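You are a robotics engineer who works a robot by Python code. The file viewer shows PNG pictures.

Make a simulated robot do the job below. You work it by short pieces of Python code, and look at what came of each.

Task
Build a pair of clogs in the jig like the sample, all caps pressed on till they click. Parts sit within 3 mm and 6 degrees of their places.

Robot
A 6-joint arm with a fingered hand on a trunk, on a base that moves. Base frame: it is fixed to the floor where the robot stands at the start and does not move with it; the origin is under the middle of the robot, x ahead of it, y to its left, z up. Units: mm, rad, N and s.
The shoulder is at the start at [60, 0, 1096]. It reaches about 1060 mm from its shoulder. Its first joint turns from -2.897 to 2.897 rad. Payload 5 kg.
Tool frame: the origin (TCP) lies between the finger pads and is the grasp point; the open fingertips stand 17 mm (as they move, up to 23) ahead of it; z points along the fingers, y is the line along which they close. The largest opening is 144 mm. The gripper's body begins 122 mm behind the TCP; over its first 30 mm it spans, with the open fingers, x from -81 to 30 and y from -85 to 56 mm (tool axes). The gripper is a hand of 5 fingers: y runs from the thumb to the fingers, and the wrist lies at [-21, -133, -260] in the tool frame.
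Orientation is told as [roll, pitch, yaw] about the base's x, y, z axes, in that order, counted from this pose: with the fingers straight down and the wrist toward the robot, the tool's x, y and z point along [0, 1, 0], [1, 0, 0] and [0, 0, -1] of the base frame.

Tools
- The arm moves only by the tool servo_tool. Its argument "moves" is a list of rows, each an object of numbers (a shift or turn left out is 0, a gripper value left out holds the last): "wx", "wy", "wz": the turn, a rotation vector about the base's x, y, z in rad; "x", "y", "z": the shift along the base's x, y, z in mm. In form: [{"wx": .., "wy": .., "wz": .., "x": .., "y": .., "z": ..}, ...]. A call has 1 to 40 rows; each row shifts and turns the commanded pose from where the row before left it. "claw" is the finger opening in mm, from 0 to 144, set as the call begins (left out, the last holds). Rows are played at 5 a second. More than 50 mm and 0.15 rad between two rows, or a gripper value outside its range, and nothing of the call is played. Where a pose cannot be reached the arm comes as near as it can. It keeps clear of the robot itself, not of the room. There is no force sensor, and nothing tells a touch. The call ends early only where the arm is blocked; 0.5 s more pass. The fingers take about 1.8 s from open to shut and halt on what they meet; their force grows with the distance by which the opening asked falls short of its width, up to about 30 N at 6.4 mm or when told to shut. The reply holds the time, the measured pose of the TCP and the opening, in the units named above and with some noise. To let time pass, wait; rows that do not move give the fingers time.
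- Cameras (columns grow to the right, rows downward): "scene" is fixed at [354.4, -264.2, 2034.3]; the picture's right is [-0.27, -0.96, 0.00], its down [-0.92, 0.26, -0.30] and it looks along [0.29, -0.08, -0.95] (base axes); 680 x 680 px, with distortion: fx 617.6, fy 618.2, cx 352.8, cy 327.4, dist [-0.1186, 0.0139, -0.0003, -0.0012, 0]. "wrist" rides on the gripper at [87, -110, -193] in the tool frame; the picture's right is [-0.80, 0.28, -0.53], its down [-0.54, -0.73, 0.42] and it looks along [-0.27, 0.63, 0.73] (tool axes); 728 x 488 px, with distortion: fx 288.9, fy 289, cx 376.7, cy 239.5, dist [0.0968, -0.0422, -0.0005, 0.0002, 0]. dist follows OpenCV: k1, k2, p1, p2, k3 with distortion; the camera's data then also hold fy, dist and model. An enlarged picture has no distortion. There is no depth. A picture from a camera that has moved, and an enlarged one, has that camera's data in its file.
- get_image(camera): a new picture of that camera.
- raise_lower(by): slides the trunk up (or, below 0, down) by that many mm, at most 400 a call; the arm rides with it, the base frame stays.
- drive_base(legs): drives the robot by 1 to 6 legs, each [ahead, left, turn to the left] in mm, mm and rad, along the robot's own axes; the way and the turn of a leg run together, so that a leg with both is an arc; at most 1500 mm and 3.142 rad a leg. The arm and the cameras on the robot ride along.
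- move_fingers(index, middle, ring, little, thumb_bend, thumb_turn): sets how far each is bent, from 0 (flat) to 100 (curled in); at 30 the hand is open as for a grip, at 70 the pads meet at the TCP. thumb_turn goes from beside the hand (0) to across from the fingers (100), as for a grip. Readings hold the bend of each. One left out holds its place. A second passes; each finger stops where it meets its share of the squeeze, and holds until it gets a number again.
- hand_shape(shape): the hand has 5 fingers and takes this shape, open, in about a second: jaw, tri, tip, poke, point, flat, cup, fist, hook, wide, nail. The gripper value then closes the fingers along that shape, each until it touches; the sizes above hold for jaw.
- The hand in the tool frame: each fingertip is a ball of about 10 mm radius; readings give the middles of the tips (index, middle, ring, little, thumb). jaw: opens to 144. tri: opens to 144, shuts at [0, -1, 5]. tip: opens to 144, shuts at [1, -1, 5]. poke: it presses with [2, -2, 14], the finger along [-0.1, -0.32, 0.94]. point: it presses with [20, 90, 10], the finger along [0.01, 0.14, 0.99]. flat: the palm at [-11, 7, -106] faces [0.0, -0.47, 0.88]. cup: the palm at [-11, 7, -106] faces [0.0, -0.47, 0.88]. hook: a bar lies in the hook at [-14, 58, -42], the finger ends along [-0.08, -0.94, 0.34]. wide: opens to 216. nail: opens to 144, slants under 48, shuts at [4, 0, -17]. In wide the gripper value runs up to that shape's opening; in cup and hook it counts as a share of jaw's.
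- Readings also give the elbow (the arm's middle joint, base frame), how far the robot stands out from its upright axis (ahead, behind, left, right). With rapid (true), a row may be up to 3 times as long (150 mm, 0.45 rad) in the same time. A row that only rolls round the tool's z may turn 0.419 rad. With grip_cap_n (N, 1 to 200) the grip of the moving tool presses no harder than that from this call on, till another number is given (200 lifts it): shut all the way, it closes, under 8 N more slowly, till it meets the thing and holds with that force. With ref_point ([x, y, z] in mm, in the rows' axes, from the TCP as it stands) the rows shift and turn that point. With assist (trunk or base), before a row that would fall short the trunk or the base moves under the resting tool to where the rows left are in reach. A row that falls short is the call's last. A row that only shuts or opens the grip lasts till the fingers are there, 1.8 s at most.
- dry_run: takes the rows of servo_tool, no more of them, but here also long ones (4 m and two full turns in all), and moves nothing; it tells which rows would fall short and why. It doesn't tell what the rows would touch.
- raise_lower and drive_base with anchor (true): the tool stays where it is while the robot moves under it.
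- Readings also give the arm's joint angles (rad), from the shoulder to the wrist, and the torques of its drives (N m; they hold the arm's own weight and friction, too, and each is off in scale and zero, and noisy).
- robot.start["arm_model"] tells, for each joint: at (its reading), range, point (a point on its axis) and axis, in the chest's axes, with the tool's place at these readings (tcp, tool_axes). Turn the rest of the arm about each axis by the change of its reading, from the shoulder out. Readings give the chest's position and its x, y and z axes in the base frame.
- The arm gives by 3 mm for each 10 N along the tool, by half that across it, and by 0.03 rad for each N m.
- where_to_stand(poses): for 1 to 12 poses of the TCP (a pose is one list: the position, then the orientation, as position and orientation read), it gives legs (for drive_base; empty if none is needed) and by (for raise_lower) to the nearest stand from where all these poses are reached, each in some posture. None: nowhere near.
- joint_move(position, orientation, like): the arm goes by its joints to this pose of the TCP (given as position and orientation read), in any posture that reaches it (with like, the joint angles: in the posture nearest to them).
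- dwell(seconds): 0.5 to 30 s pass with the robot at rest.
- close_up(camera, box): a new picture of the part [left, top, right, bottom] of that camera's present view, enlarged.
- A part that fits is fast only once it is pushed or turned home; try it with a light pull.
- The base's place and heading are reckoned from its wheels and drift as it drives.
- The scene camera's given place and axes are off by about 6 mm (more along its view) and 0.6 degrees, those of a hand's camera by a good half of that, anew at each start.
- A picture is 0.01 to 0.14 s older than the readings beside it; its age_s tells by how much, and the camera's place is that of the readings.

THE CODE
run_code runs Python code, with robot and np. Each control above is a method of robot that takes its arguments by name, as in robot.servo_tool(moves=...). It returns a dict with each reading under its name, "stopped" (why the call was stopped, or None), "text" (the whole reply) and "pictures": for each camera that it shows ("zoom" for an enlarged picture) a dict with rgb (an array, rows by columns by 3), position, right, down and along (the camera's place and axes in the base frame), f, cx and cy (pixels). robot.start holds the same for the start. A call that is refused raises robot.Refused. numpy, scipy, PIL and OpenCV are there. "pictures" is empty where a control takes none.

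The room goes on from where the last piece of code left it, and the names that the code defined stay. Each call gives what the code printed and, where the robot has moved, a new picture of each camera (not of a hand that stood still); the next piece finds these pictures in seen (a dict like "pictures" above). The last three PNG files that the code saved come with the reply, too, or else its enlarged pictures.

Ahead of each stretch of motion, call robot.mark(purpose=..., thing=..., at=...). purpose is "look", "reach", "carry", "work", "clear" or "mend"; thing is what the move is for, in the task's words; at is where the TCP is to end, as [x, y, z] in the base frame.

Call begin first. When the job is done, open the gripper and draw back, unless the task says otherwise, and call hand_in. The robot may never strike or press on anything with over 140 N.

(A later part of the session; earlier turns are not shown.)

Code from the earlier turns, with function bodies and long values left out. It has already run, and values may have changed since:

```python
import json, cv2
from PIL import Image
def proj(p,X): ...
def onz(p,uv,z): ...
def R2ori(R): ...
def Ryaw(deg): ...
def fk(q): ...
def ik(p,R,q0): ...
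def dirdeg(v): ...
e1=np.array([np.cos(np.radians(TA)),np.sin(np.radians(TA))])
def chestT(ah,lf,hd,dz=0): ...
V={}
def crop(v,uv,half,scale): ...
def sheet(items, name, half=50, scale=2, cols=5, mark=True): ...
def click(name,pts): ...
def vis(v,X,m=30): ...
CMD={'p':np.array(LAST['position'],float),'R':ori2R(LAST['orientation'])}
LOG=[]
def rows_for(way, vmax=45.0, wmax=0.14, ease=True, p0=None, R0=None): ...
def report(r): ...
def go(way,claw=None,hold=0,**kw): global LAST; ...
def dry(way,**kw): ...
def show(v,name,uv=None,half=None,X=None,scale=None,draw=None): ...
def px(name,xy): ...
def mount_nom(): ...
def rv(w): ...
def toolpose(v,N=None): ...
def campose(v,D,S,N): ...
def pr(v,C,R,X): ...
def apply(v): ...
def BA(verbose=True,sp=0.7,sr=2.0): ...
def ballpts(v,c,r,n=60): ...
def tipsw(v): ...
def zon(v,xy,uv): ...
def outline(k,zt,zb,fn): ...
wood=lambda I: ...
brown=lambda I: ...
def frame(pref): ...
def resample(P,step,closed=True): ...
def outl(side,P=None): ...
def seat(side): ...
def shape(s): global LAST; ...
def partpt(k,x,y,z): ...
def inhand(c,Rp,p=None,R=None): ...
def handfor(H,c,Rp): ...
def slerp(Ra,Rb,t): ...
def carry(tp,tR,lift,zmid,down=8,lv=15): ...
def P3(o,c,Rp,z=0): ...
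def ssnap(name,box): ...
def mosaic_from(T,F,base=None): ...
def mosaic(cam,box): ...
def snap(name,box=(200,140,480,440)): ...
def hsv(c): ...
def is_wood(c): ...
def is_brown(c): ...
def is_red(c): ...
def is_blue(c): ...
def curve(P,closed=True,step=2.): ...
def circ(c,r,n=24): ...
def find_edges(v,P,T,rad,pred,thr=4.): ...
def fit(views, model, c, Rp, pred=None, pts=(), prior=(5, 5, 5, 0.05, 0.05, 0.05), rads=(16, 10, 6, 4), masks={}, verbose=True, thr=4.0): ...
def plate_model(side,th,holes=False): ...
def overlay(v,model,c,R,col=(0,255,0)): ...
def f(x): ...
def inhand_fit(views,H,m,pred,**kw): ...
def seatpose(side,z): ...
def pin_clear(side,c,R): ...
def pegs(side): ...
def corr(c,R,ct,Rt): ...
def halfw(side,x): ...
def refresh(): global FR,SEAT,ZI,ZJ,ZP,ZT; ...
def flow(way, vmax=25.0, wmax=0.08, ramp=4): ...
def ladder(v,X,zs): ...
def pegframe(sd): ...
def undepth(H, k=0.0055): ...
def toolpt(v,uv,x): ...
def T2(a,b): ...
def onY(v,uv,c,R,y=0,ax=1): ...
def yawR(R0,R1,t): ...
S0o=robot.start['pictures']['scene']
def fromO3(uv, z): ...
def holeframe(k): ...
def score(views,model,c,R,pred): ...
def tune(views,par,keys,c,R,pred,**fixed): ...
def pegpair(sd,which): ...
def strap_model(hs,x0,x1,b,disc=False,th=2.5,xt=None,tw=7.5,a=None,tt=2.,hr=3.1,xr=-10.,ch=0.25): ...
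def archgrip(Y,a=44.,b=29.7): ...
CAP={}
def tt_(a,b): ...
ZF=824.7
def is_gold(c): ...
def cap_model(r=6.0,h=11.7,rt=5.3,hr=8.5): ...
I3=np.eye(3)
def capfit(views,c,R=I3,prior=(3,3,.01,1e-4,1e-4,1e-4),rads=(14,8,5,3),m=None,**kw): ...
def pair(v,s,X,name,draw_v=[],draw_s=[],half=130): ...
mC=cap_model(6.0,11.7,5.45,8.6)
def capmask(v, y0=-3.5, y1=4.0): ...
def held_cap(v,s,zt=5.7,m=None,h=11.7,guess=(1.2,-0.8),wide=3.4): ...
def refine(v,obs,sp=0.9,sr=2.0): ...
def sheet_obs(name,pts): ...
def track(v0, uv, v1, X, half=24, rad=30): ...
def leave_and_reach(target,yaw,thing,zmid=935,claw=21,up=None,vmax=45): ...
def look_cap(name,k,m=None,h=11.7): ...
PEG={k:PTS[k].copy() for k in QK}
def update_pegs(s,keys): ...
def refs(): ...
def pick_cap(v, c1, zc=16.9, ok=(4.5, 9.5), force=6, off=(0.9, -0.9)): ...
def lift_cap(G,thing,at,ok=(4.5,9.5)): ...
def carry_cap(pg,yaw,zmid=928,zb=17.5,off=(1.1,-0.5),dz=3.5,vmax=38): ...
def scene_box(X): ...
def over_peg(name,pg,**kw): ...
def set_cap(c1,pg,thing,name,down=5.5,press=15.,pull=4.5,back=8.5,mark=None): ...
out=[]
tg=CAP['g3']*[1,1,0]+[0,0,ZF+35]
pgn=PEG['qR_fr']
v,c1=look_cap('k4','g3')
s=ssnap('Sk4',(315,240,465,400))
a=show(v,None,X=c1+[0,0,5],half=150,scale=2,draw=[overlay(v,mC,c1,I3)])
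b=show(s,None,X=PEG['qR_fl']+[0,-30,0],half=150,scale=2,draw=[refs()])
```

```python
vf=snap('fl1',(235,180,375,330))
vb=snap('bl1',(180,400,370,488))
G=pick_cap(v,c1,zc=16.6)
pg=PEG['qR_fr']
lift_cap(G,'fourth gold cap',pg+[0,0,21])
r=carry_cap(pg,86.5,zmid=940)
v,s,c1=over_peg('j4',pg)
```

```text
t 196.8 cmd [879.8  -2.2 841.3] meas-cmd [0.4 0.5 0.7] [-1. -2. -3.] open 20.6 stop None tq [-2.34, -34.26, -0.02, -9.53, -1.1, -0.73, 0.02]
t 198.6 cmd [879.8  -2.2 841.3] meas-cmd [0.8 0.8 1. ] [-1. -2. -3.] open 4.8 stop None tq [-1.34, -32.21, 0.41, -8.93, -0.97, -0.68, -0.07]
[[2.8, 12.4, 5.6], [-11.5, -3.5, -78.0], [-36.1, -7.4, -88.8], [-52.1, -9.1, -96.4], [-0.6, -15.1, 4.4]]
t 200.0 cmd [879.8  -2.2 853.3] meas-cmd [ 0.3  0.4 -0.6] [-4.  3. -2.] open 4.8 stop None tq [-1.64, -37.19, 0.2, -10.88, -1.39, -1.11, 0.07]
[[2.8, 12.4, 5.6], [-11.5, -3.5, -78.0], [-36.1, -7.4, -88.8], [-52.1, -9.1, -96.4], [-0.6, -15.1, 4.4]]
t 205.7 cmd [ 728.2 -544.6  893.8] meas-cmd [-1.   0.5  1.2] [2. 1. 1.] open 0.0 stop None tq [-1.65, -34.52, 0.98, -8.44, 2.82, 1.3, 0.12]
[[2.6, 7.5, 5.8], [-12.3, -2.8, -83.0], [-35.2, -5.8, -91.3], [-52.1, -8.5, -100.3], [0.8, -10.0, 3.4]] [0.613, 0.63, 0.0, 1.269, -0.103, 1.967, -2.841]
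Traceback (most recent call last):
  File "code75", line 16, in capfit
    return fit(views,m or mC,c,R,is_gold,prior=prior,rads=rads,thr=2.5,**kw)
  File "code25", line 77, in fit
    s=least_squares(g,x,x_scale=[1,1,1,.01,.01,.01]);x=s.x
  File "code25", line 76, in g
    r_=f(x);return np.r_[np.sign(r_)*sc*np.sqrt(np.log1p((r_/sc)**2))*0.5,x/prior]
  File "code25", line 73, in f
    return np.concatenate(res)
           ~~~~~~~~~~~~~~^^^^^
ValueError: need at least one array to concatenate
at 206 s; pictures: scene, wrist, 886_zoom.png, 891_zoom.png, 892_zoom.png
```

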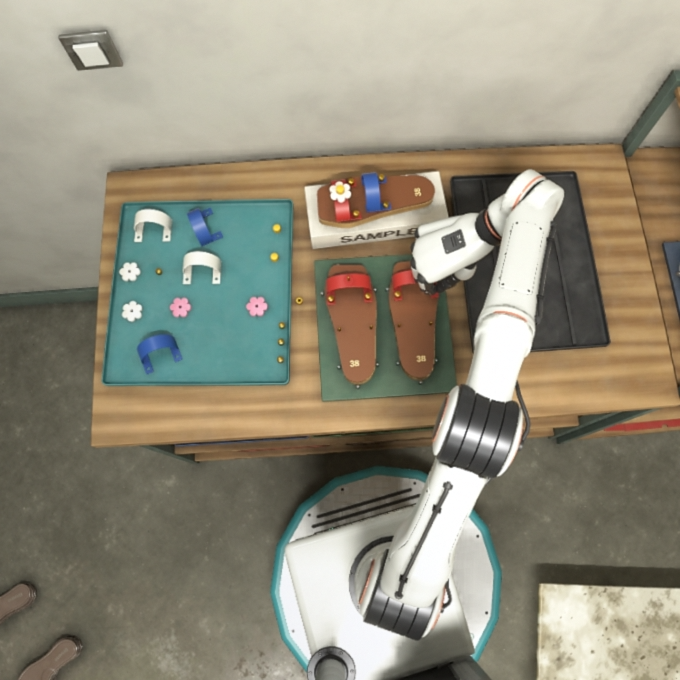

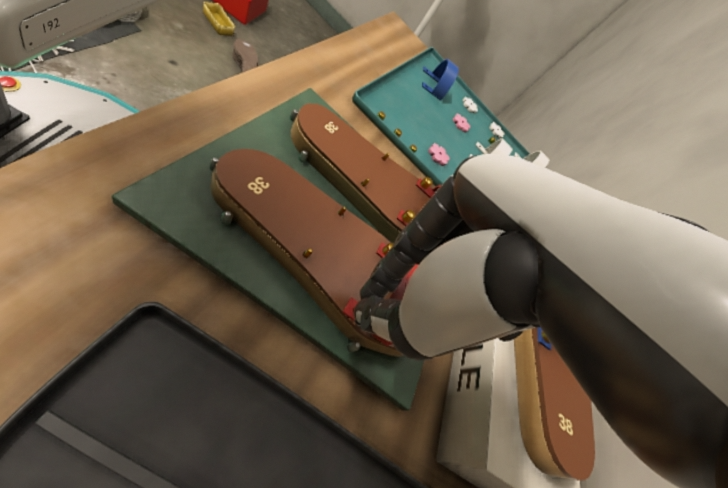

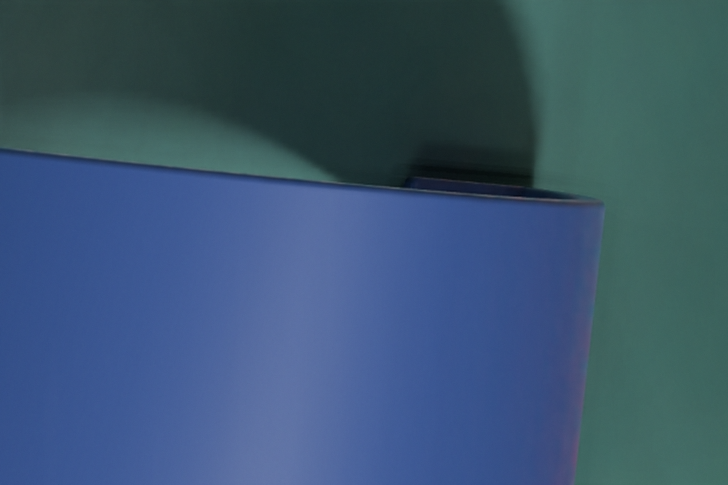

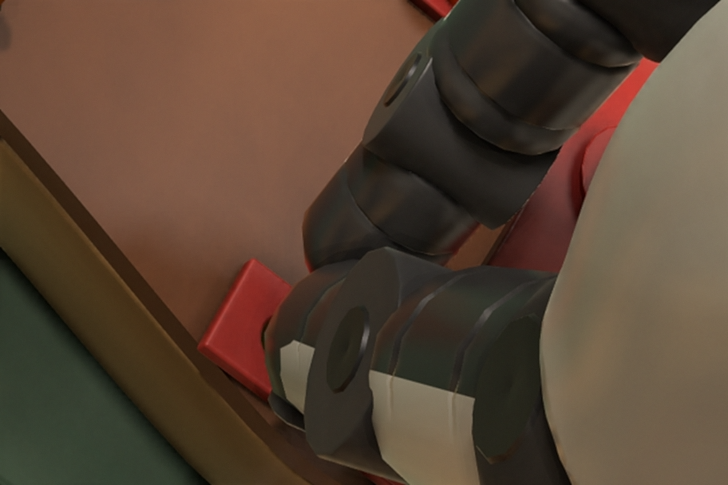

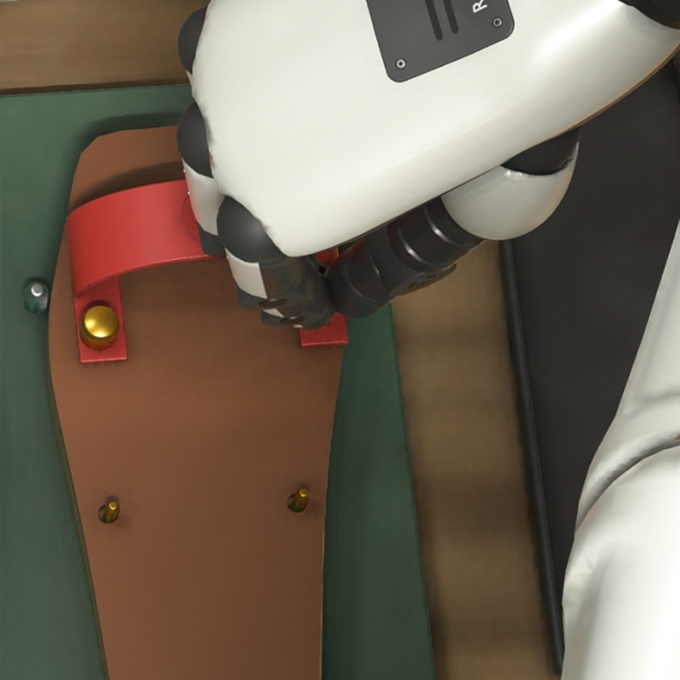

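```python
s=ssnap('Sdrop',(243,244,355,356))
u=proj(s,onz(S0o,(299,300),826))[0]
a=show(s,None,uv=u,half=40,scale=10)
Image.fromarray(a).save('cmp.png')
Image.fromarray(s['rgb']).save('cmp2.png')
print(u, onz(s,u,830))
for l in LOG[-60:]: print(l[0],l[1].round(1),l[3].round(1))
print([k for k in V])
```

```text
[317.46 300.02] [ 811.32 -276.1   830.  ]
103.7 [760.  -85.4 892.7] [ 0.3  0.5 -1.3]
104.9 [761.4 -86.6 860.2] [-0.1  0.9  0.1]
107.0 [761.4 -86.6 860.2] [0.  0.9 0.4]
107.9 [761.4 -86.6 870.2] [-0.8  0.4 -0.4]
111.2 [ 788.6 -384.3  910.3] [0.5 0.5 0.4]
112.5 [ 789.9 -385.2  899.1] [-0.7  0.2 -0.6]
113.4 [ 789.9 -385.2  893.3] [-0.3 -0.7  2.1]
115.1 [ 789.9 -385.2  893.3] [ 0.6 -0.7 -1.5]
116.2 [ 789.9 -385.2  923.5] [ 0.3  0.1 -0.6]
119.8 [ 949.5 -210.4  891.8] [-0.8  1.9 -0.7]
121.1 [ 955.2 -213.3  858.5] [ 0.8  0.6 -0.4]
123.0 [ 955.2 -213.3  858.5] [ 0.6  0.9 -0.8]
124.1 [ 955.2 -213.3  868.5] [-0.3  1.5 -0.1]
129.0 [ 760.2 -526.4  908.8] [ 0.2 -0.3 -1.8]
130.5 [ 760.  -527.6  893.8] [-0.8 -0.5  1.8]
132.2 [ 760.  -527.6  893.8] [ 0.4 -0.4 -0.2]
133.5 [ 758.8 -524.2  939.9] [-1.1  0.6 -0.2]
134.4 [ 758.8 -524.2  939.9] [-1.2  0.4 -0.5]
138.2 [ 856.6 -213.8  875. ] [-0.4  1.6 -0.7]
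139.2 [ 856.6 -213.8  875. ] [-0.5  1.9 -0.8]
140.9 [ 857.  -214.8  857.7] [ 0.   1.2 -0.8]
142.3 [ 858.3 -214.2  840.5] [-1.2  0.9  1.7]
144.1 [ 858.3 -214.2  840.5] [-0.9  1.   2.2]
145.8 [ 858.3 -214.2  849.5] [-1.1  1.5 -0.5]
148.3 [ 770.  -342.3  894. ] [-0.4  0.1  0. ]
149.6 [ 769.7 -341.3  884.7] [ 0.4 -0.2  1.3]
150.5 [ 769.7 -341.3  882.2] [-1.   0.8  1.3]
151.4 [ 769.7 -341.3  878.2] [1.  1.3 3.3]
152.9 [ 769.7 -341.3  874.2] [0.2 0.2 6.2]
154.0 [ 769.7 -341.3  881.7] [-0.6 -0.   0.9]
155.3 [ 769.7 -341.3  885.7] [-0.8  0.6  1.2]
156.8 [ 769.7 -341.3  885.7] [ 0.4  1.4 -0.6]
157.9 [ 773.4 -319.   920.8] [-0.1  0.3 -1.2]
160.1 [831.3 -89.8 859.7] [-0.3  0.5  0.9]
161.3 [832.3 -90.2 841.6] [-0.2  2.2 -0.6]
162.8 [832.3 -90.2 841.6] [ 0.   2.  -0.5]
164.0 [832.3 -90.2 853.6] [1.1 1.2 0.7]
167.3 [ 755.1 -413.3  893.9] [ 0.7  0.2 -0.2]
168.7 [ 755.  -414.5  884.8] [ 0.4  1.2 -0.9]
170.6 [ 755.  -414.5  875.3] [0.6 1.  5.1]
171.5 [ 755.  -414.5  881.8] [1.5 1.  0.4]
172.6 [ 755.  -414.5  885.8] [-0.   0.3  0.2]
174.1 [ 755.  -414.5  885.8] [ 0.2  0.8 -2.1]
175.2 [ 744.3 -393.8  920.7] [-0.9  0.7 -0.4]
177.2 [ 661.1 -180.1  859.7] [0.1 0.5 0.7]
178.5 [ 661.8 -180.2  841.3] [-0.   0.2  0.5]
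180.0 [ 661.8 -180.2  841.3] [0.2 0.1 0.6]
181.1 [ 661.8 -180.2  853.3] [-0.3 -0.5 -0.7]
184.1 [ 743.1 -472.2  893.8] [ 0.6  1.9 -1.1]
185.6 [ 742.7 -473.4  884.7] [-0.2 -0.7  0.5]
187.5 [ 742.7 -473.4  875.2] [0.3 2.2 4.7]
188.4 [ 742.7 -473.4  881.7] [-0.3  1.8  0.2]
189.5 [ 742.7 -473.4  885.7] [0.3 0.8 0.4]
191.0 [ 742.7 -473.4  885.7] [ 0.4  0.5 -1.3]
192.1 [ 739.7 -473.4  925.6] [-0.1  0.2 -1.7]
195.7 [878.1   0.2 859.7] [ 0.3  1.6 -1.7]
196.8 [879.8  -2.2 841.3] [0.4 0.5 0.7]
198.6 [879.8  -2.2 841.3] [0.8 0.8 1. ]
200.0 [879.8  -2.2 853.3] [ 0.3  0.4 -0.6]
205.7 [ 728.2 -544.6  893.8] [-1.   0.5  1.2]
['a0', 'S0', 'a1', 'a2', 'a3', 'b1', 'S1', 'b2', 'b3', 'S2', 'b4', 'S3', 'c1', 'S4', 'c2', 'c3', 'c4', 'S5', 'c5', 'S6', 'd1', 'S7', 'd2', 'd3', 'd4', 'd5', 'd6', 'd7', 'S8', 'd8', 'e1', 'S9', 'e2', 'e3', 'S10', 'e4', 'f1', 'S11', 'f2', 'f3', 'f4', 'f5', 'g1', 'S12', 'g2', 'g3', 'S13', 'g4', 'h1', 'S14', 'h2', 'S15', 'h3', 'S16', 'h4', 'S17', 'h5', 'S18', 'h6', 'S19', 'h7', 'h8', 'h9', 'h10', 'i1', 'S20', 'i2', 'Si2', 'i3a', 'i3b', 'j1', 'S21', 'j2', 'Sj2', 'j3a', 'j3b', 'chk1', 'Schk1', 'k4', 'Sk4', 'fl1', 'bl1', 'j4', 'Sj4', 'Sdrop']
at 206 s; pictures: cmp.png, cmp2.png
```

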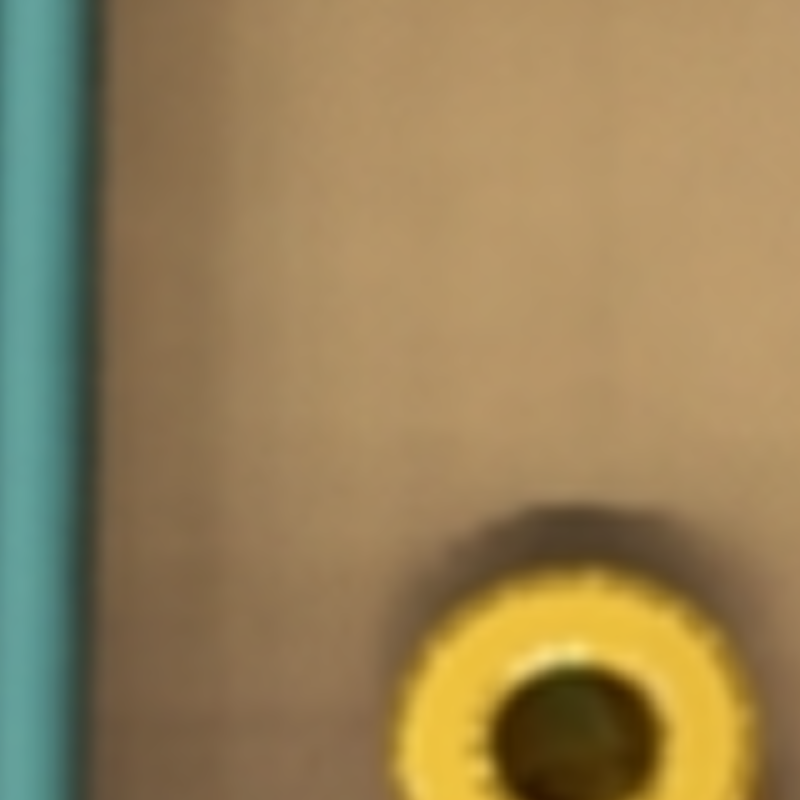

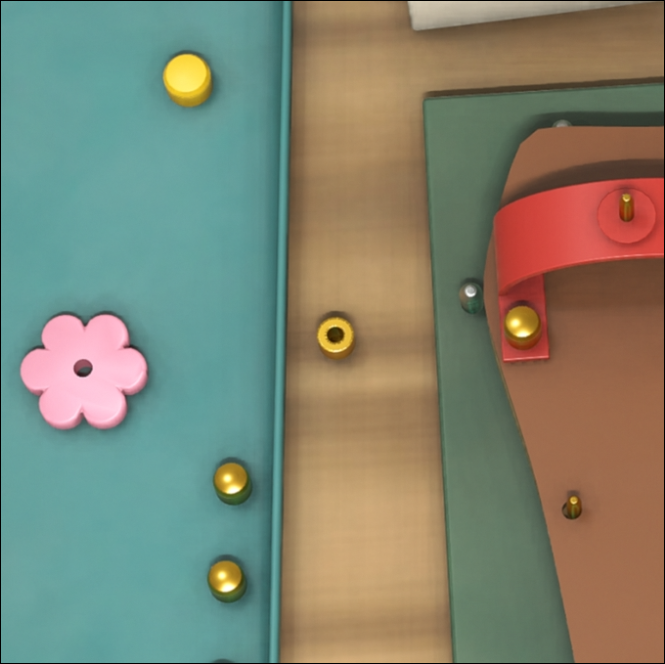

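```python
for k in V:
    if V[k]['cam']=='wrist' and k[0] in 'hijk' and 'tips' in V[k]:
        t=V[k]['tips'];print(k,V[k]['cp'].round(1),t[0],t[4],'dist',np.linalg.norm(t[0]-t[4]).round(1))
ims=[]
for k in ('h6','h7','i2','j2'):
    if k in V:
        v_=V[k];u=proj(v_,v_['tp']+v_['tR']@[1,-1,10])[0];ims.append(crop(v_,u,130,2))
Image.fromarray(np.vstack([np.hstack(ims[:2]),np.hstack(ims[2:4])])).save('cmp.png')
import time
```

```text
h1 [ 856.6 -213.8  875. ] [  4.3  22.6 -14.4] [  2.8 -23.8 -18. ] dist 46.6
h2 [ 857.  -214.8  857.7] [ 0.  24.8  5.8] [ -0.2 -29.5   4. ] dist 54.3
h3 [ 858.3 -214.2  840.5] [ 1.3 11.8  5.6] [ -0.3 -14.8   3.8] dist 26.7
h4 [ 858.3 -214.2  849.5] [ 2.  12.2  5.5] [ -0.3 -14.8   3.8] dist 27.2
h5 [ 770.  -342.3  894. ] [ 2.  12.2  5.5] [ -0.3 -14.8   3.8] dist 27.2
h6 [ 769.7 -341.3  884.7] [ 2.  12.2  5.5] [ -0.3 -14.8   3.8] dist 27.2
h7 [ 769.7 -341.3  882.2] [ 2.  12.2  5.5] [ -0.3 -14.8   3.8] dist 27.2
h8 [ 769.7 -341.3  878.2] [ 2.  12.2  5.5] [  0.9 -15.6   4.6] dist 27.8
h9 [ 769.7 -341.3  874.2] [ 2.3 10.6  6.5] [  0.9 -15.6   4.6] dist 26.3
h10 [ 769.7 -341.3  885.7] [ 2.5 11.   6.3] [  0.7 -12.2   3.1] dist 23.5
i1 [831.3 -89.8 859.7] [ 1.  19.2  5.2] [ -0.3 -21.6   3.8] dist 40.8
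i2 [ 755.1 -413.3  893.9] [ 2.4 12.6  6.5] [  1.3 -14.1   3.4] dist 26.9
i3a [ 755.  -414.5  875.3] [ 2.5 13.5  4.8] [  0.8 -14.2   3.5] dist 27.8
i3b [ 755.  -414.5  885.8] [ 2.  10.8  5. ] [  0.7 -11.1   3.2] dist 22.0
j1 [ 661.1 -180.1  859.7] [ 1.7 20.3  6.6] [  0.4 -22.6   3.9] dist 43.0
j2 [ 743.1 -472.2  893.8] [ 2.1 13.7  6.2] [ -0.3 -13.7   4.9] dist 27.5
j3a [ 742.7 -473.4  875.2] [ 0.3 13.1  5.2] [  0.9 -14.1   4.5] dist 27.2
j3b [ 742.7 -473.4  885.7] [ 1.8 12.3  5.9] [  1.2 -12.4   3.5] dist 24.8
k4 [878.1   0.2 859.7] [ 0.2 21.2  5.4] [ -0.4 -21.1   4.3] dist 42.3
j4 [ 728.2 -544.6  893.8] [2.6 7.5 5.8] [  0.8 -10.    3.4] dist 17.8
at 206 s; pictures: cmp.png
```

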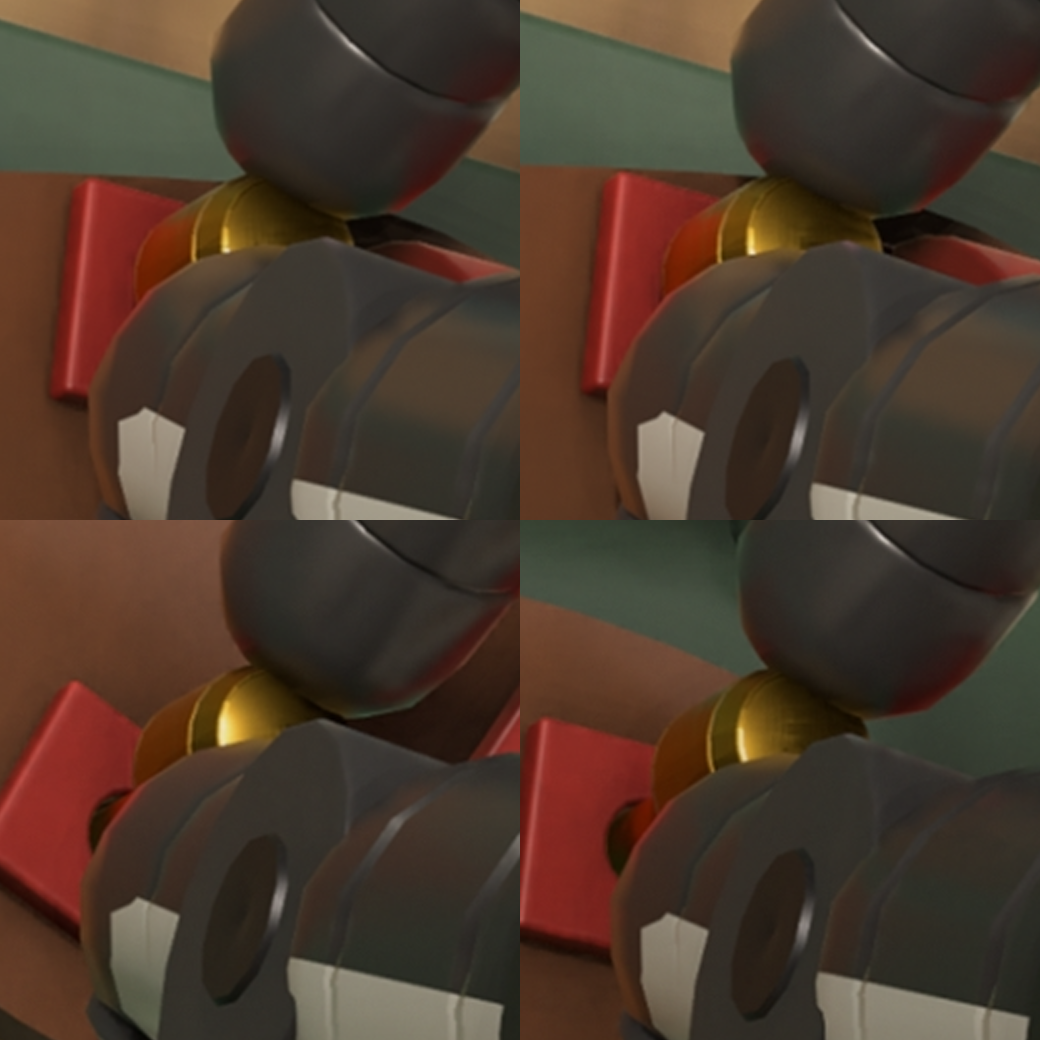

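```python
tg=CAP['g6']*[1,1,0]+[0,0,ZF+38];gR=Ryaw(-15)
p0,R0=CMD['p'],CMD['R']
a=p0+[-6,0,16];b=p0+(tg-p0)*0.3;b[2]=925;c=tg+[4,-22,0];c[2]=897
way=flow([(a,None,18),(b,yawR(R0,gR,0.3)),(c,yawR(R0,gR,0.97)),(tg,gR,20)],vmax=45,wmax=0.13,ramp=2)
print(len(way),dry(way+[(tg-[0,0,21],None)]))
robot.mark(purpose='reach',thing='gold cap by the tray wall',at=(tg-[0,0,21]).tolist())
r=go(way,claw=18)
v,c1=look_cap('k5','g6')
a=show(v,None,X=c1+[0,0,5],half=300,scale=1.5,draw=[overlay(v,mC,c1,I3),overlay(v,mC,CAP['g7']-[0,0,11.6],I3)])
Image.fromarray(a).save('cmp.png');print(r['fingertips'])
```

```text
21 every row is in reach
fingertips at the last pose, as now bent (base frame): [[692.0, -211.0, 835.0], [679.0, -222.0, 924.0], [670.0, -244.0, 933.0], [663.0, -260.0, 941.0], [675.0, -208.0, 837.0]]
t 210.4 cmd [ 684.7 -212.3  862.7] meas-cmd [-1.   1.4  0.2] [ 2. -3.  2.] open 20.5 stop None tq [-0.3, -18.63, 0.18, -9.21, -1.06, -0.72, -0.03]
fit [ 684.43 -212.    824.7 ] rpy [ 0. -0. -0.] n [56] inl 0.75 sd [0.08 0.08 0.01] [0.01 0.01 0.01]
cap off [-0.31  0.28 -0.  ] in tool [-0.45  0.87 38.78] view-cmd [-1.11  0.91  0.77]
[[1.5, 18.7, 6.1], [-11.6, -5.0, -67.2], [-34.1, -10.1, -78.7], [-50.4, -11.1, -88.6], [-0.2, -20.1, 4.3]]
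at 210 s; pictures: scene, wrist, cmp.png
```

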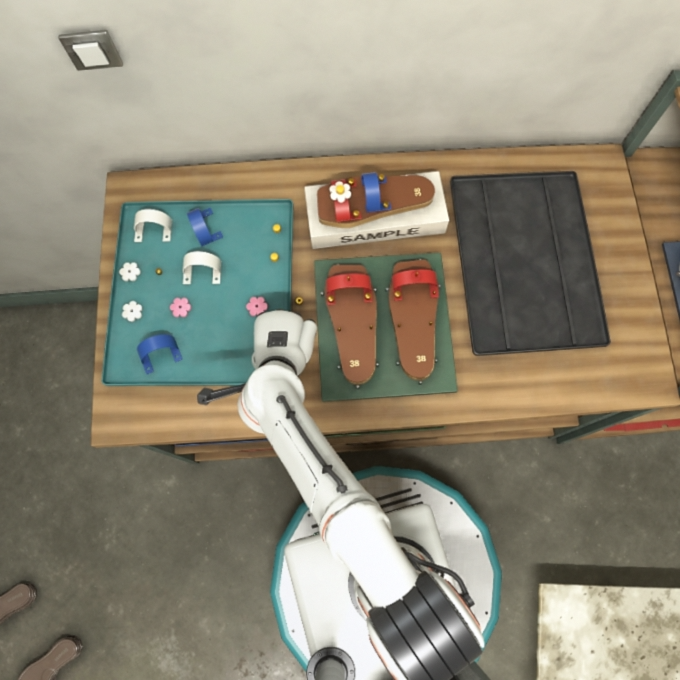

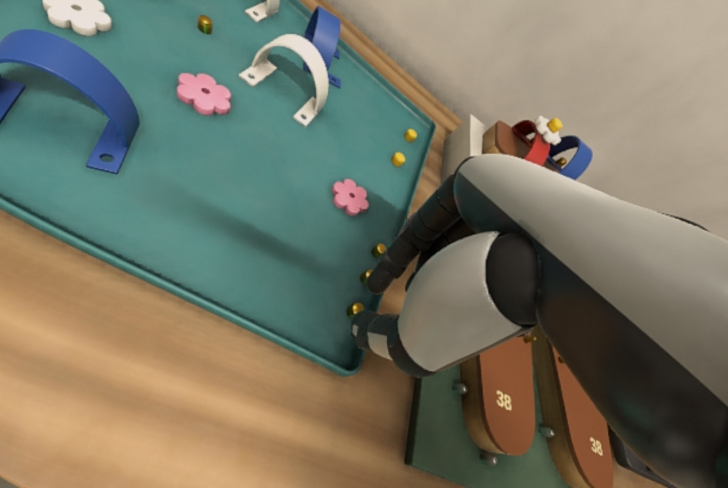

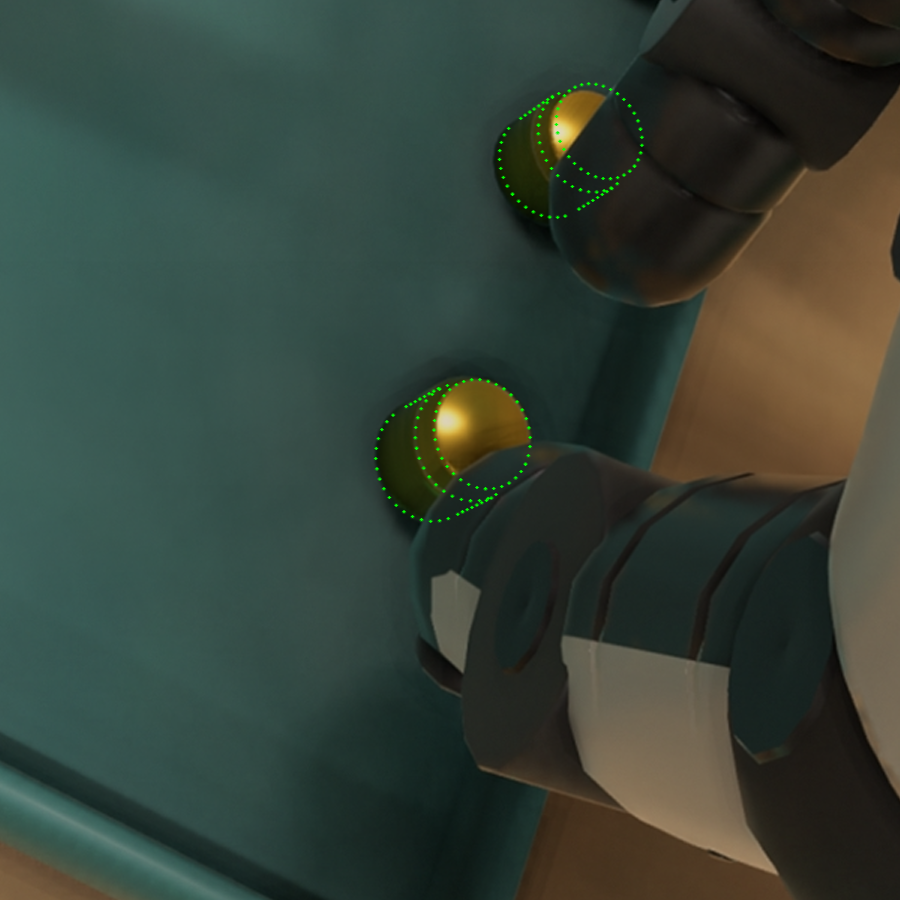

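```python
vb2=snap('bl2',(0,20,150,180))
vs=snap('smp1',(495,105,610,185))
G=pick_cap(v,c1,zc=16.3,force=5,ok=(3.5,9.5))
va=snap('k5a',(310,260,430,340))
pg=PEG['qR_fr']
lift_cap(G,'gold cap',pg+[0,0,21],ok=(3.5,9.5))
vb=snap('k5b',(310,260,430,340))
def gripsheet(keys,half=110,sc=2.4):
    ims=[]
    for k in keys:
        v_=V[k];u=proj(v_,v_['tp']+v_['tR']@[1,-1,10])[0];im=crop(v_,u,half,sc)
        for x in range(14,im.shape[1],50): im[::6,x]=(0,255,255);im[x,::6]=(0,255,255)
        cv2.putText(im,k,(5,18),0,0.6,(255,255,0),1);ims.append(im)
    while len(ims)%2: ims.append(ims[0]*0)
    Image.fromarray(np.vstack([np.hstack(ims[i:i+2]) for i in range(0,len(ims),2)])).save('cmp.png')
gripsheet(['k5a','k5b','i2','j2'])
```

```text
t 211.8 cmd [ 686.2 -214.   841. ] meas-cmd [-1.9  1.5  0.2] [ 4. -5. -0.] open 20.5 stop None tq [-1.02, -16.76, 0.15, -7.98, -1.02, -0.42, 0.11]
t 213.8 cmd [ 686.2 -214.   841. ] meas-cmd [-1.4  1.3  0.7] [ 4. -5. -0.] open 3.9 stop None tq [-2.07, -15.24, -0.14, -8.02, -0.8, -0.39, -0.01]
[[0.8, 11.4, 6.6], [-12.4, -3.4, -80.1], [-36.4, -8.0, -89.8], [-52.8, -8.1, -98.1], [-0.1, -15.0, 5.7]]
t 215.1 cmd [ 686.2 -214.   853. ] meas-cmd [-0.3  1.3 -0.7] [ 4. -3. -0.] open 3.8 stop None tq [-0.7, -18.02, 0.41, -10.27, -1.23, -0.67, -0.04]
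[[0.8, 11.4, 6.6], [-12.4, -3.4, -80.1], [-36.7, -6.3, -91.2], [-52.8, -8.1, -98.1], [-0.1, -15.0, 5.7]]
at 215 s; pictures: scene, wrist, cmp.png
```

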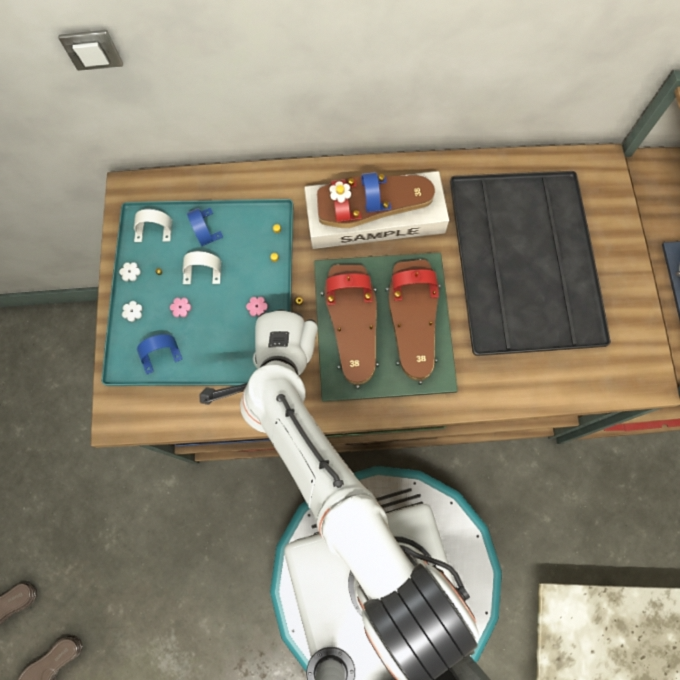

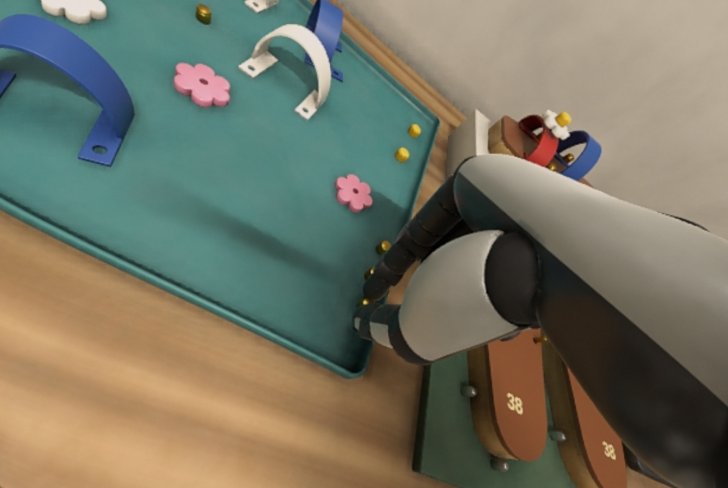

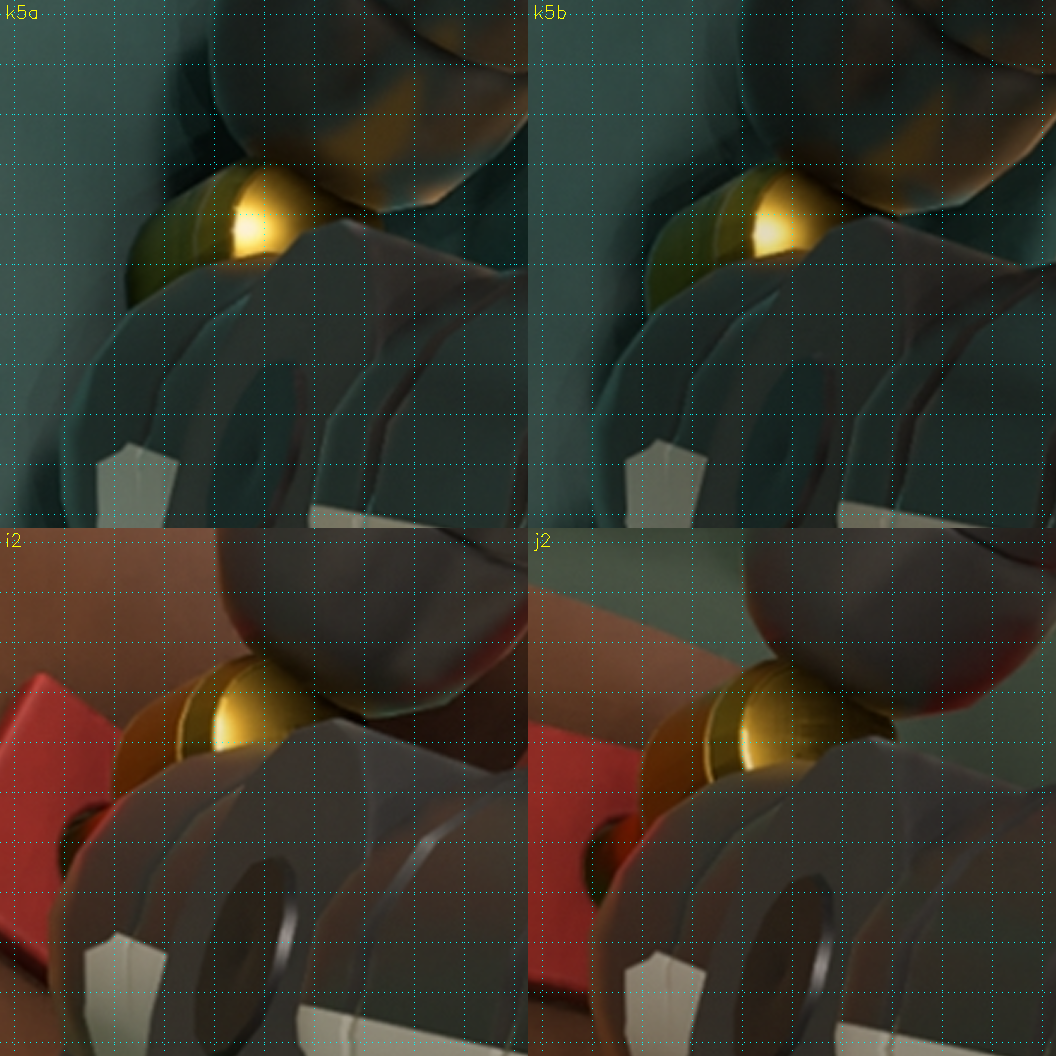

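```python
time.sleep(1.5)
vc=snap('k5c',(310,260,430,340))
r=robot.get_image(camera='wrist');print(r['text'][:600])
gripsheet(['k5b','k5c'])
```

```text
taken
at 215 s; pictures: cmp.png
```

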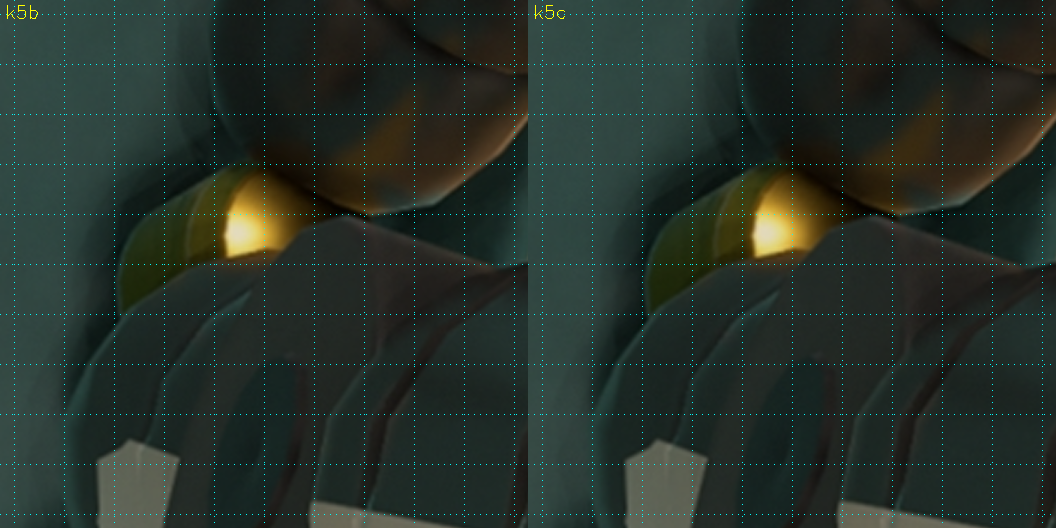

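```python
LAST=robot.dwell(seconds=1.5);report(LAST);print(LAST['fingertips'],LAST['bend'])
vc=snap('k5c',(310,260,430,340))
gripsheet(['k5b','k5c'],half=70,sc=3.8)
```

```text
t 216.6 cmd [ 686.2 -214.   853. ] meas-cmd [-0.2  1.1 -0.1] [ 2. -3. -0.] open 3.8 stop None tq [-1.74, -18.1, 0.35, -8.81, -1.2, -0.54, 0.09]
[[0.8, 11.4, 6.6], [-12.4, -3.4, -80.1], [-36.7, -6.3, -91.2], [-52.8, -8.1, -98.1], [-0.1, -15.0, 5.7]] [68.0, 99.0, 100.0, 100.0, 69.0, 100.0]
at 217 s; pictures: scene, wrist, cmp.png
```

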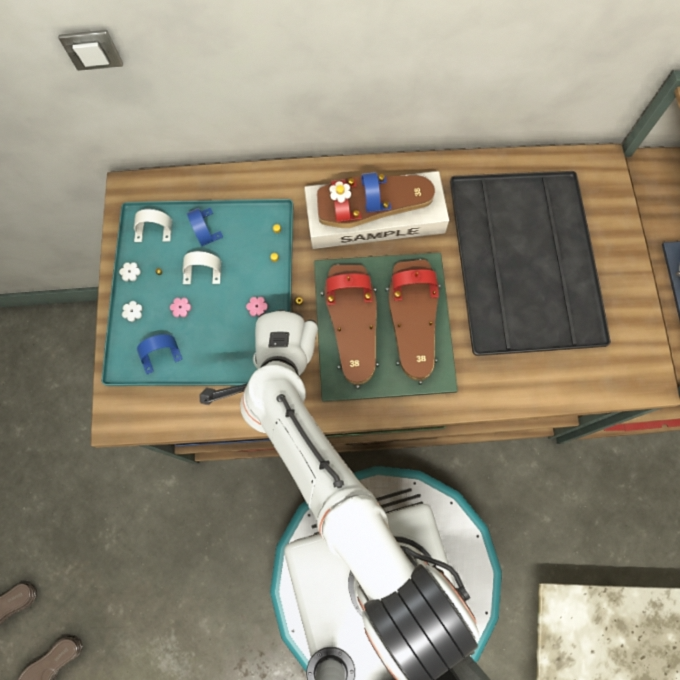

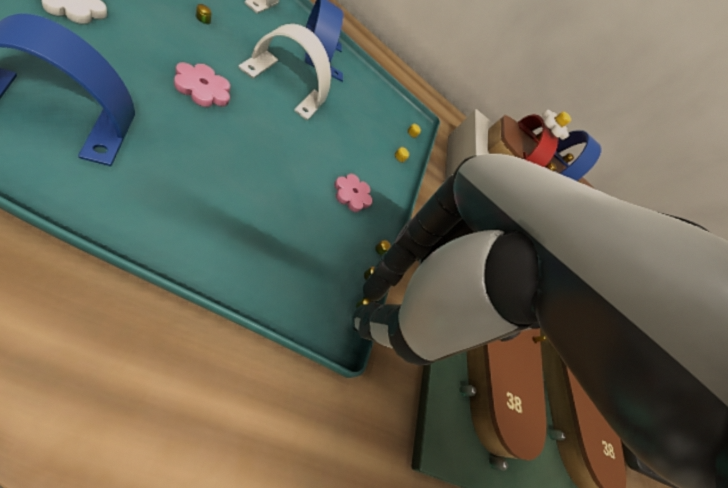

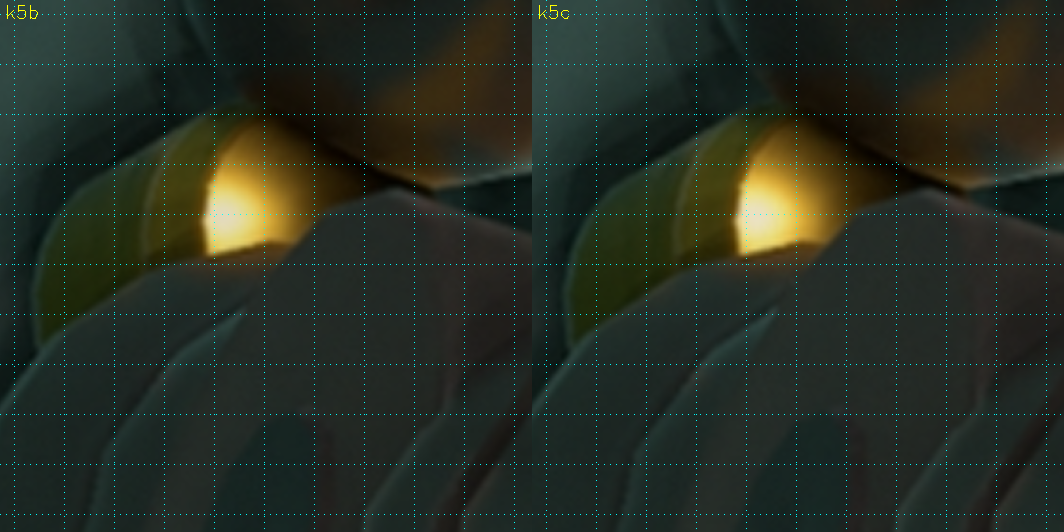

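```python
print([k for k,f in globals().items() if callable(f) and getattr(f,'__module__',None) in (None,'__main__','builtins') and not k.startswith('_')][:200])
am=robot.start['arm_model'];print(am)
print(LAST['chest position'],LAST['chest axes'],LAST['joint angles'])
```

```text
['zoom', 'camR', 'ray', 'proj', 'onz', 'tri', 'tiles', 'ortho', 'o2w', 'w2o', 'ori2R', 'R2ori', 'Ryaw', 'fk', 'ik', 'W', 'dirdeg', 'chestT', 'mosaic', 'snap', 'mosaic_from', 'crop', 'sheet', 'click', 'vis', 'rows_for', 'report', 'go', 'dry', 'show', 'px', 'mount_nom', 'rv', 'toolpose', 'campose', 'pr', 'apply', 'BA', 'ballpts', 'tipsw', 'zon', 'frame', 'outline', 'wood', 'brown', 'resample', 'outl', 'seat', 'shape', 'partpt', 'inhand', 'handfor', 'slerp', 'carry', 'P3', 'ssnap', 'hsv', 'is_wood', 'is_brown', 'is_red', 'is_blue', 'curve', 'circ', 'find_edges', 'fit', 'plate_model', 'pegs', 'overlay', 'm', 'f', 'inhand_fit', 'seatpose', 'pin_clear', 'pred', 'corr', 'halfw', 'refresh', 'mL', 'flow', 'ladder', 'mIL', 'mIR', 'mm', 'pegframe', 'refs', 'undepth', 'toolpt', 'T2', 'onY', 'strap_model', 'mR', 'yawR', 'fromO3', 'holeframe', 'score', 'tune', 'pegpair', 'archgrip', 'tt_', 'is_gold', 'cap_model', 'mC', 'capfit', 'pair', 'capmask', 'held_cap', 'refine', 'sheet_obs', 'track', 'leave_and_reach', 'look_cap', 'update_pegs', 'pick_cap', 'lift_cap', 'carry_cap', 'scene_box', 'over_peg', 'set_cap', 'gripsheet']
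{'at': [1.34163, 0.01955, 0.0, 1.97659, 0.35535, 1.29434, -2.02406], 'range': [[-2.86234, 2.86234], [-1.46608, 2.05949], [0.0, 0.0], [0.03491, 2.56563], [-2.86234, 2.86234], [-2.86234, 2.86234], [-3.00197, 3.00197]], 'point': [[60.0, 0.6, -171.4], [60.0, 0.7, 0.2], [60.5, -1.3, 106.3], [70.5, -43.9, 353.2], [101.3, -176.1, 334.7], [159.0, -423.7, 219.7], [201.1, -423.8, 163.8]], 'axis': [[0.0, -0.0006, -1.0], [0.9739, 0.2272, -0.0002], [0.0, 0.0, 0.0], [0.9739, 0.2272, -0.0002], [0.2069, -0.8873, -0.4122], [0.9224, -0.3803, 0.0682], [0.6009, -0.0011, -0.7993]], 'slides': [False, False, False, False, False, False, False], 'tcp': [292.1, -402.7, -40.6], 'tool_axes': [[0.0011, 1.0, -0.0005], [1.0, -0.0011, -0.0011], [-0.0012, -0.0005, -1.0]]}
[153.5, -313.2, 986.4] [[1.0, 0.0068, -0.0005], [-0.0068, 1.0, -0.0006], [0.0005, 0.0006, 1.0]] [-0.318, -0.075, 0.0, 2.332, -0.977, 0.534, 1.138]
at 217 s; pictures: none, as the robot has not moved
```

```python
CH=np.array(LAST['chest position']);CA=np.array(LAST['chest axes']).T
def ikw(p,R,q0): return ik(CA.T@(p-CH),CA.T@R,q0)
def swing(way,p0,R0,q0):
    q,e=ikw(p0,R0,q0);Q=[q]
    rows,_,_=rows_for(way,p0=p0,R0=R0);p,R=p0.copy(),R0.copy()
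    for w in rows:
        p=p+[w['x'],w['y'],w['z']];R=rv([w['wx'],w['wy'],w['wz']])@R;q,e=ikw(p,R,q);Q.append(q)
    Q=np.array(Q);S=np.zeros(3);mx=np.zeros(3)
    for a,b in zip(Q[:-1],Q[1:]):
        q=(a+b)/2;qd=(b-a)/0.2;h=0.01;p_,R_=fk(q)
        S+=R_.T@((fk(q+h*qd)[0]+fk(q-h*qd)[0]-2*p_)/h/h)*0.2;mx=np.maximum(mx,np.abs(S))
    return len(rows),S.round(0),np.abs(np.diff(Q,axis=0)).max().round(2)
def capway(p0,R0,pg,yaw,zmid=928,vmax=38,wmax=0.125,zb=17.5,off=(1.1,-0.5),dz=3.5,fy=0.65):
    sv=dict(CMD);CMD['p'],CMD['R']=p0,R0
    tR=Ryaw(yaw);tp=pg+[0,0,dz+zb+0.4]-tR@[off[0],off[1],0]+[0,-0.4,0]
    d=tp-p0;d[2]=0;L=np.linalg.norm(d);d/=L;heel=-np.r_[e1,0]
    a=p0+d*12+[0,0,28];b=p0+d*L*0.5;b[2]=zmid;c=tp-d*22+heel*10;c[2]=max(tp[2]+14,zmid-12)
    way=flow([(a,None,18),(b,yawR(R0,tR,fy)),(c,tR),(tp,tR,12)],vmax=vmax,wmax=wmax,ramp=2)
    CMD.update(sv);return way
def logat(t): return min(LOG,key=lambda l:abs(l[0]-t))
for t0,k,yaw,z in [(145.8,'qL_fl',None,925),(164.0,'qL_fr',None,925),(181.1,'qR_fl',64,925),(200.0,'qR_fr',86.5,940)]:
    l=logat(t0);l2=LOG[[i for i,x in enumerate(LOG) if x is l][0]+1];yw=np.degrees(R2ori(l2[2])[2])
    print(t0,np.degrees(R2ori(l[2])[2]).round(0),yw.round(0),swing(capway(l[1],l[2],PEG[k],yw,z),l[1],l[2],l[5]))
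for vm,wm in [(38,0.125),(25,0.09),(18,0.065)]:
    print(vm,swing(capway(CMD['p'],CMD['R'],PEG['qR_fr'],86.5,915,vm,wm),CMD['p'],CMD['R'],LAST['joint angles']))
```

```text
145.8 63.0 63.0 (9, array([58., 20., 13.]), np.float64(0.08))
164.0 87.0 86.0 (14, array([99., 53., -2.]), np.float64(0.08))
181.1 75.0 64.0 (13, array([ 94., -93.,  21.]), np.float64(0.08))
200.0 -5.0 86.0 (26, array([ 136.,  204., -217.]), np.float64(0.4))
38 (23, array([  34.,  207., -189.]), np.float64(0.47))
25 (26, array([  29.,  167., -153.]), np.float64(0.38))
18 (33, array([  23.,  121., -112.]), np.float64(0.28))
at 217 s; pictures: none, as the robot has not moved
```

```python
def fkw(q):
    p,R=fk(q);return CA@p+CH,CA@R
def qpath(way,p0=None,R0=None,q0=None):
    p0=CMD['p'] if p0 is None else p0;R0=CMD['R'] if R0 is None else R0
    q,e=ikw(p0,R0,LAST['joint angles'] if q0 is None else q0);Q=[q]
    rows,_,_=rows_for(way,p0=p0,R0=R0);p,R=p0.copy(),R0.copy()
    for w in rows:
        p=p+[w['x'],w['y'],w['z']];R=rv([w['wx'],w['wy'],w['wz']])@R;q,e=ikw(p,R,q);Q.append(q)
    return np.array(Q)
way=capway(CMD['p'],CMD['R'],PEG['qR_fr'],86.5,915,25,0.09)
Q=qpath(way);print(Q.round(2))
qa,qb=Q[2],Q[-4]
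for t in np.linspace(0,1,11):
    p,R=fkw(qa+(qb-qa)*t);print(round(t,1),p.round(0),np.degrees(R2ori(R)).round(0))
```

```text
[[-0.31 -0.07  0.    2.33 -0.97  0.54  1.12]
 [-0.3  -0.09  0.    2.32 -0.93  0.55  1.07]
 [-0.28 -0.12  0.    2.3  -0.87  0.58  0.97]
 [-0.26 -0.14  0.    2.3  -0.83  0.57  0.9 ]
 [-0.22 -0.15  0.    2.3  -0.76  0.55  0.8 ]
 [-0.18 -0.16  0.    2.3  -0.65  0.51  0.64]
 [-0.13 -0.17  0.    2.3  -0.49  0.47  0.41]
 [-0.06 -0.18  0.    2.29 -0.26  0.44  0.1 ]
 [ 0.   -0.17  0.    2.28 -0.    0.45 -0.27]
 [ 0.07 -0.16  0.    2.26  0.23  0.5  -0.64]
 [ 0.14 -0.13  0.    2.23  0.39  0.58 -0.97]
 [ 0.21 -0.1   0.    2.19  0.48  0.69 -1.24]
 [ 0.26 -0.05  0.    2.14  0.51  0.8  -1.46]
 [ 0.31 -0.01  0.    2.09  0.51  0.92 -1.65]
 [ 0.36  0.04  0.    2.03  0.48  1.04 -1.8 ]
 [ 0.39  0.09  0.    1.97  0.44  1.14 -1.93]
 [ 0.43  0.14  0.    1.91  0.4   1.24 -2.05]
 [ 0.46  0.2   0.    1.83  0.34  1.36 -2.18]
 [ 0.49  0.27  0.    1.75  0.26  1.48 -2.32]
 [ 0.52  0.34  0.    1.65  0.17  1.61 -2.46]
 [ 0.55  0.41  0.    1.56  0.09  1.73 -2.59]
 [ 0.57  0.47  0.    1.47  0.01  1.83 -2.7 ]
 [ 0.58  0.52  0.    1.4  -0.05  1.91 -2.78]
 [ 0.6   0.56  0.    1.35 -0.08  1.94 -2.82]
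 [ 0.61  0.59  0.    1.31 -0.1   1.96 -2.83]
 [ 0.61  0.62  0.    1.28 -0.1   1.97 -2.84]
 [ 0.61  0.64  0.    1.26 -0.1   1.97 -2.84]]
0.0 [ 687. -224.  879.] [ -0.   0. -15.]
0.1 [ 688. -279.  876.] [-10.   6. -12.]
0.2 [ 680. -326.  875.] [-17.  15.  -7.]
0.3 [ 670. -365.  877.] [-19.  25.  -1.]
0.4 [ 660. -397.  881.] [-16.  34.   9.]
0.5 [ 655. -423.  885.] [-8. 39. 23.]
0.6 [ 655. -446.  888.] [ 3. 39. 40.]
0.7 [ 661. -466.  891.] [12. 33. 56.]
0.8 [ 673. -485.  893.] [14. 22. 68.]
0.9 [ 692. -503.  898.] [10. 11. 78.]
1.0 [ 716. -522.  907.] [-0.  0. 86.]
at 217 s; pictures: none, as the robot has not moved
```

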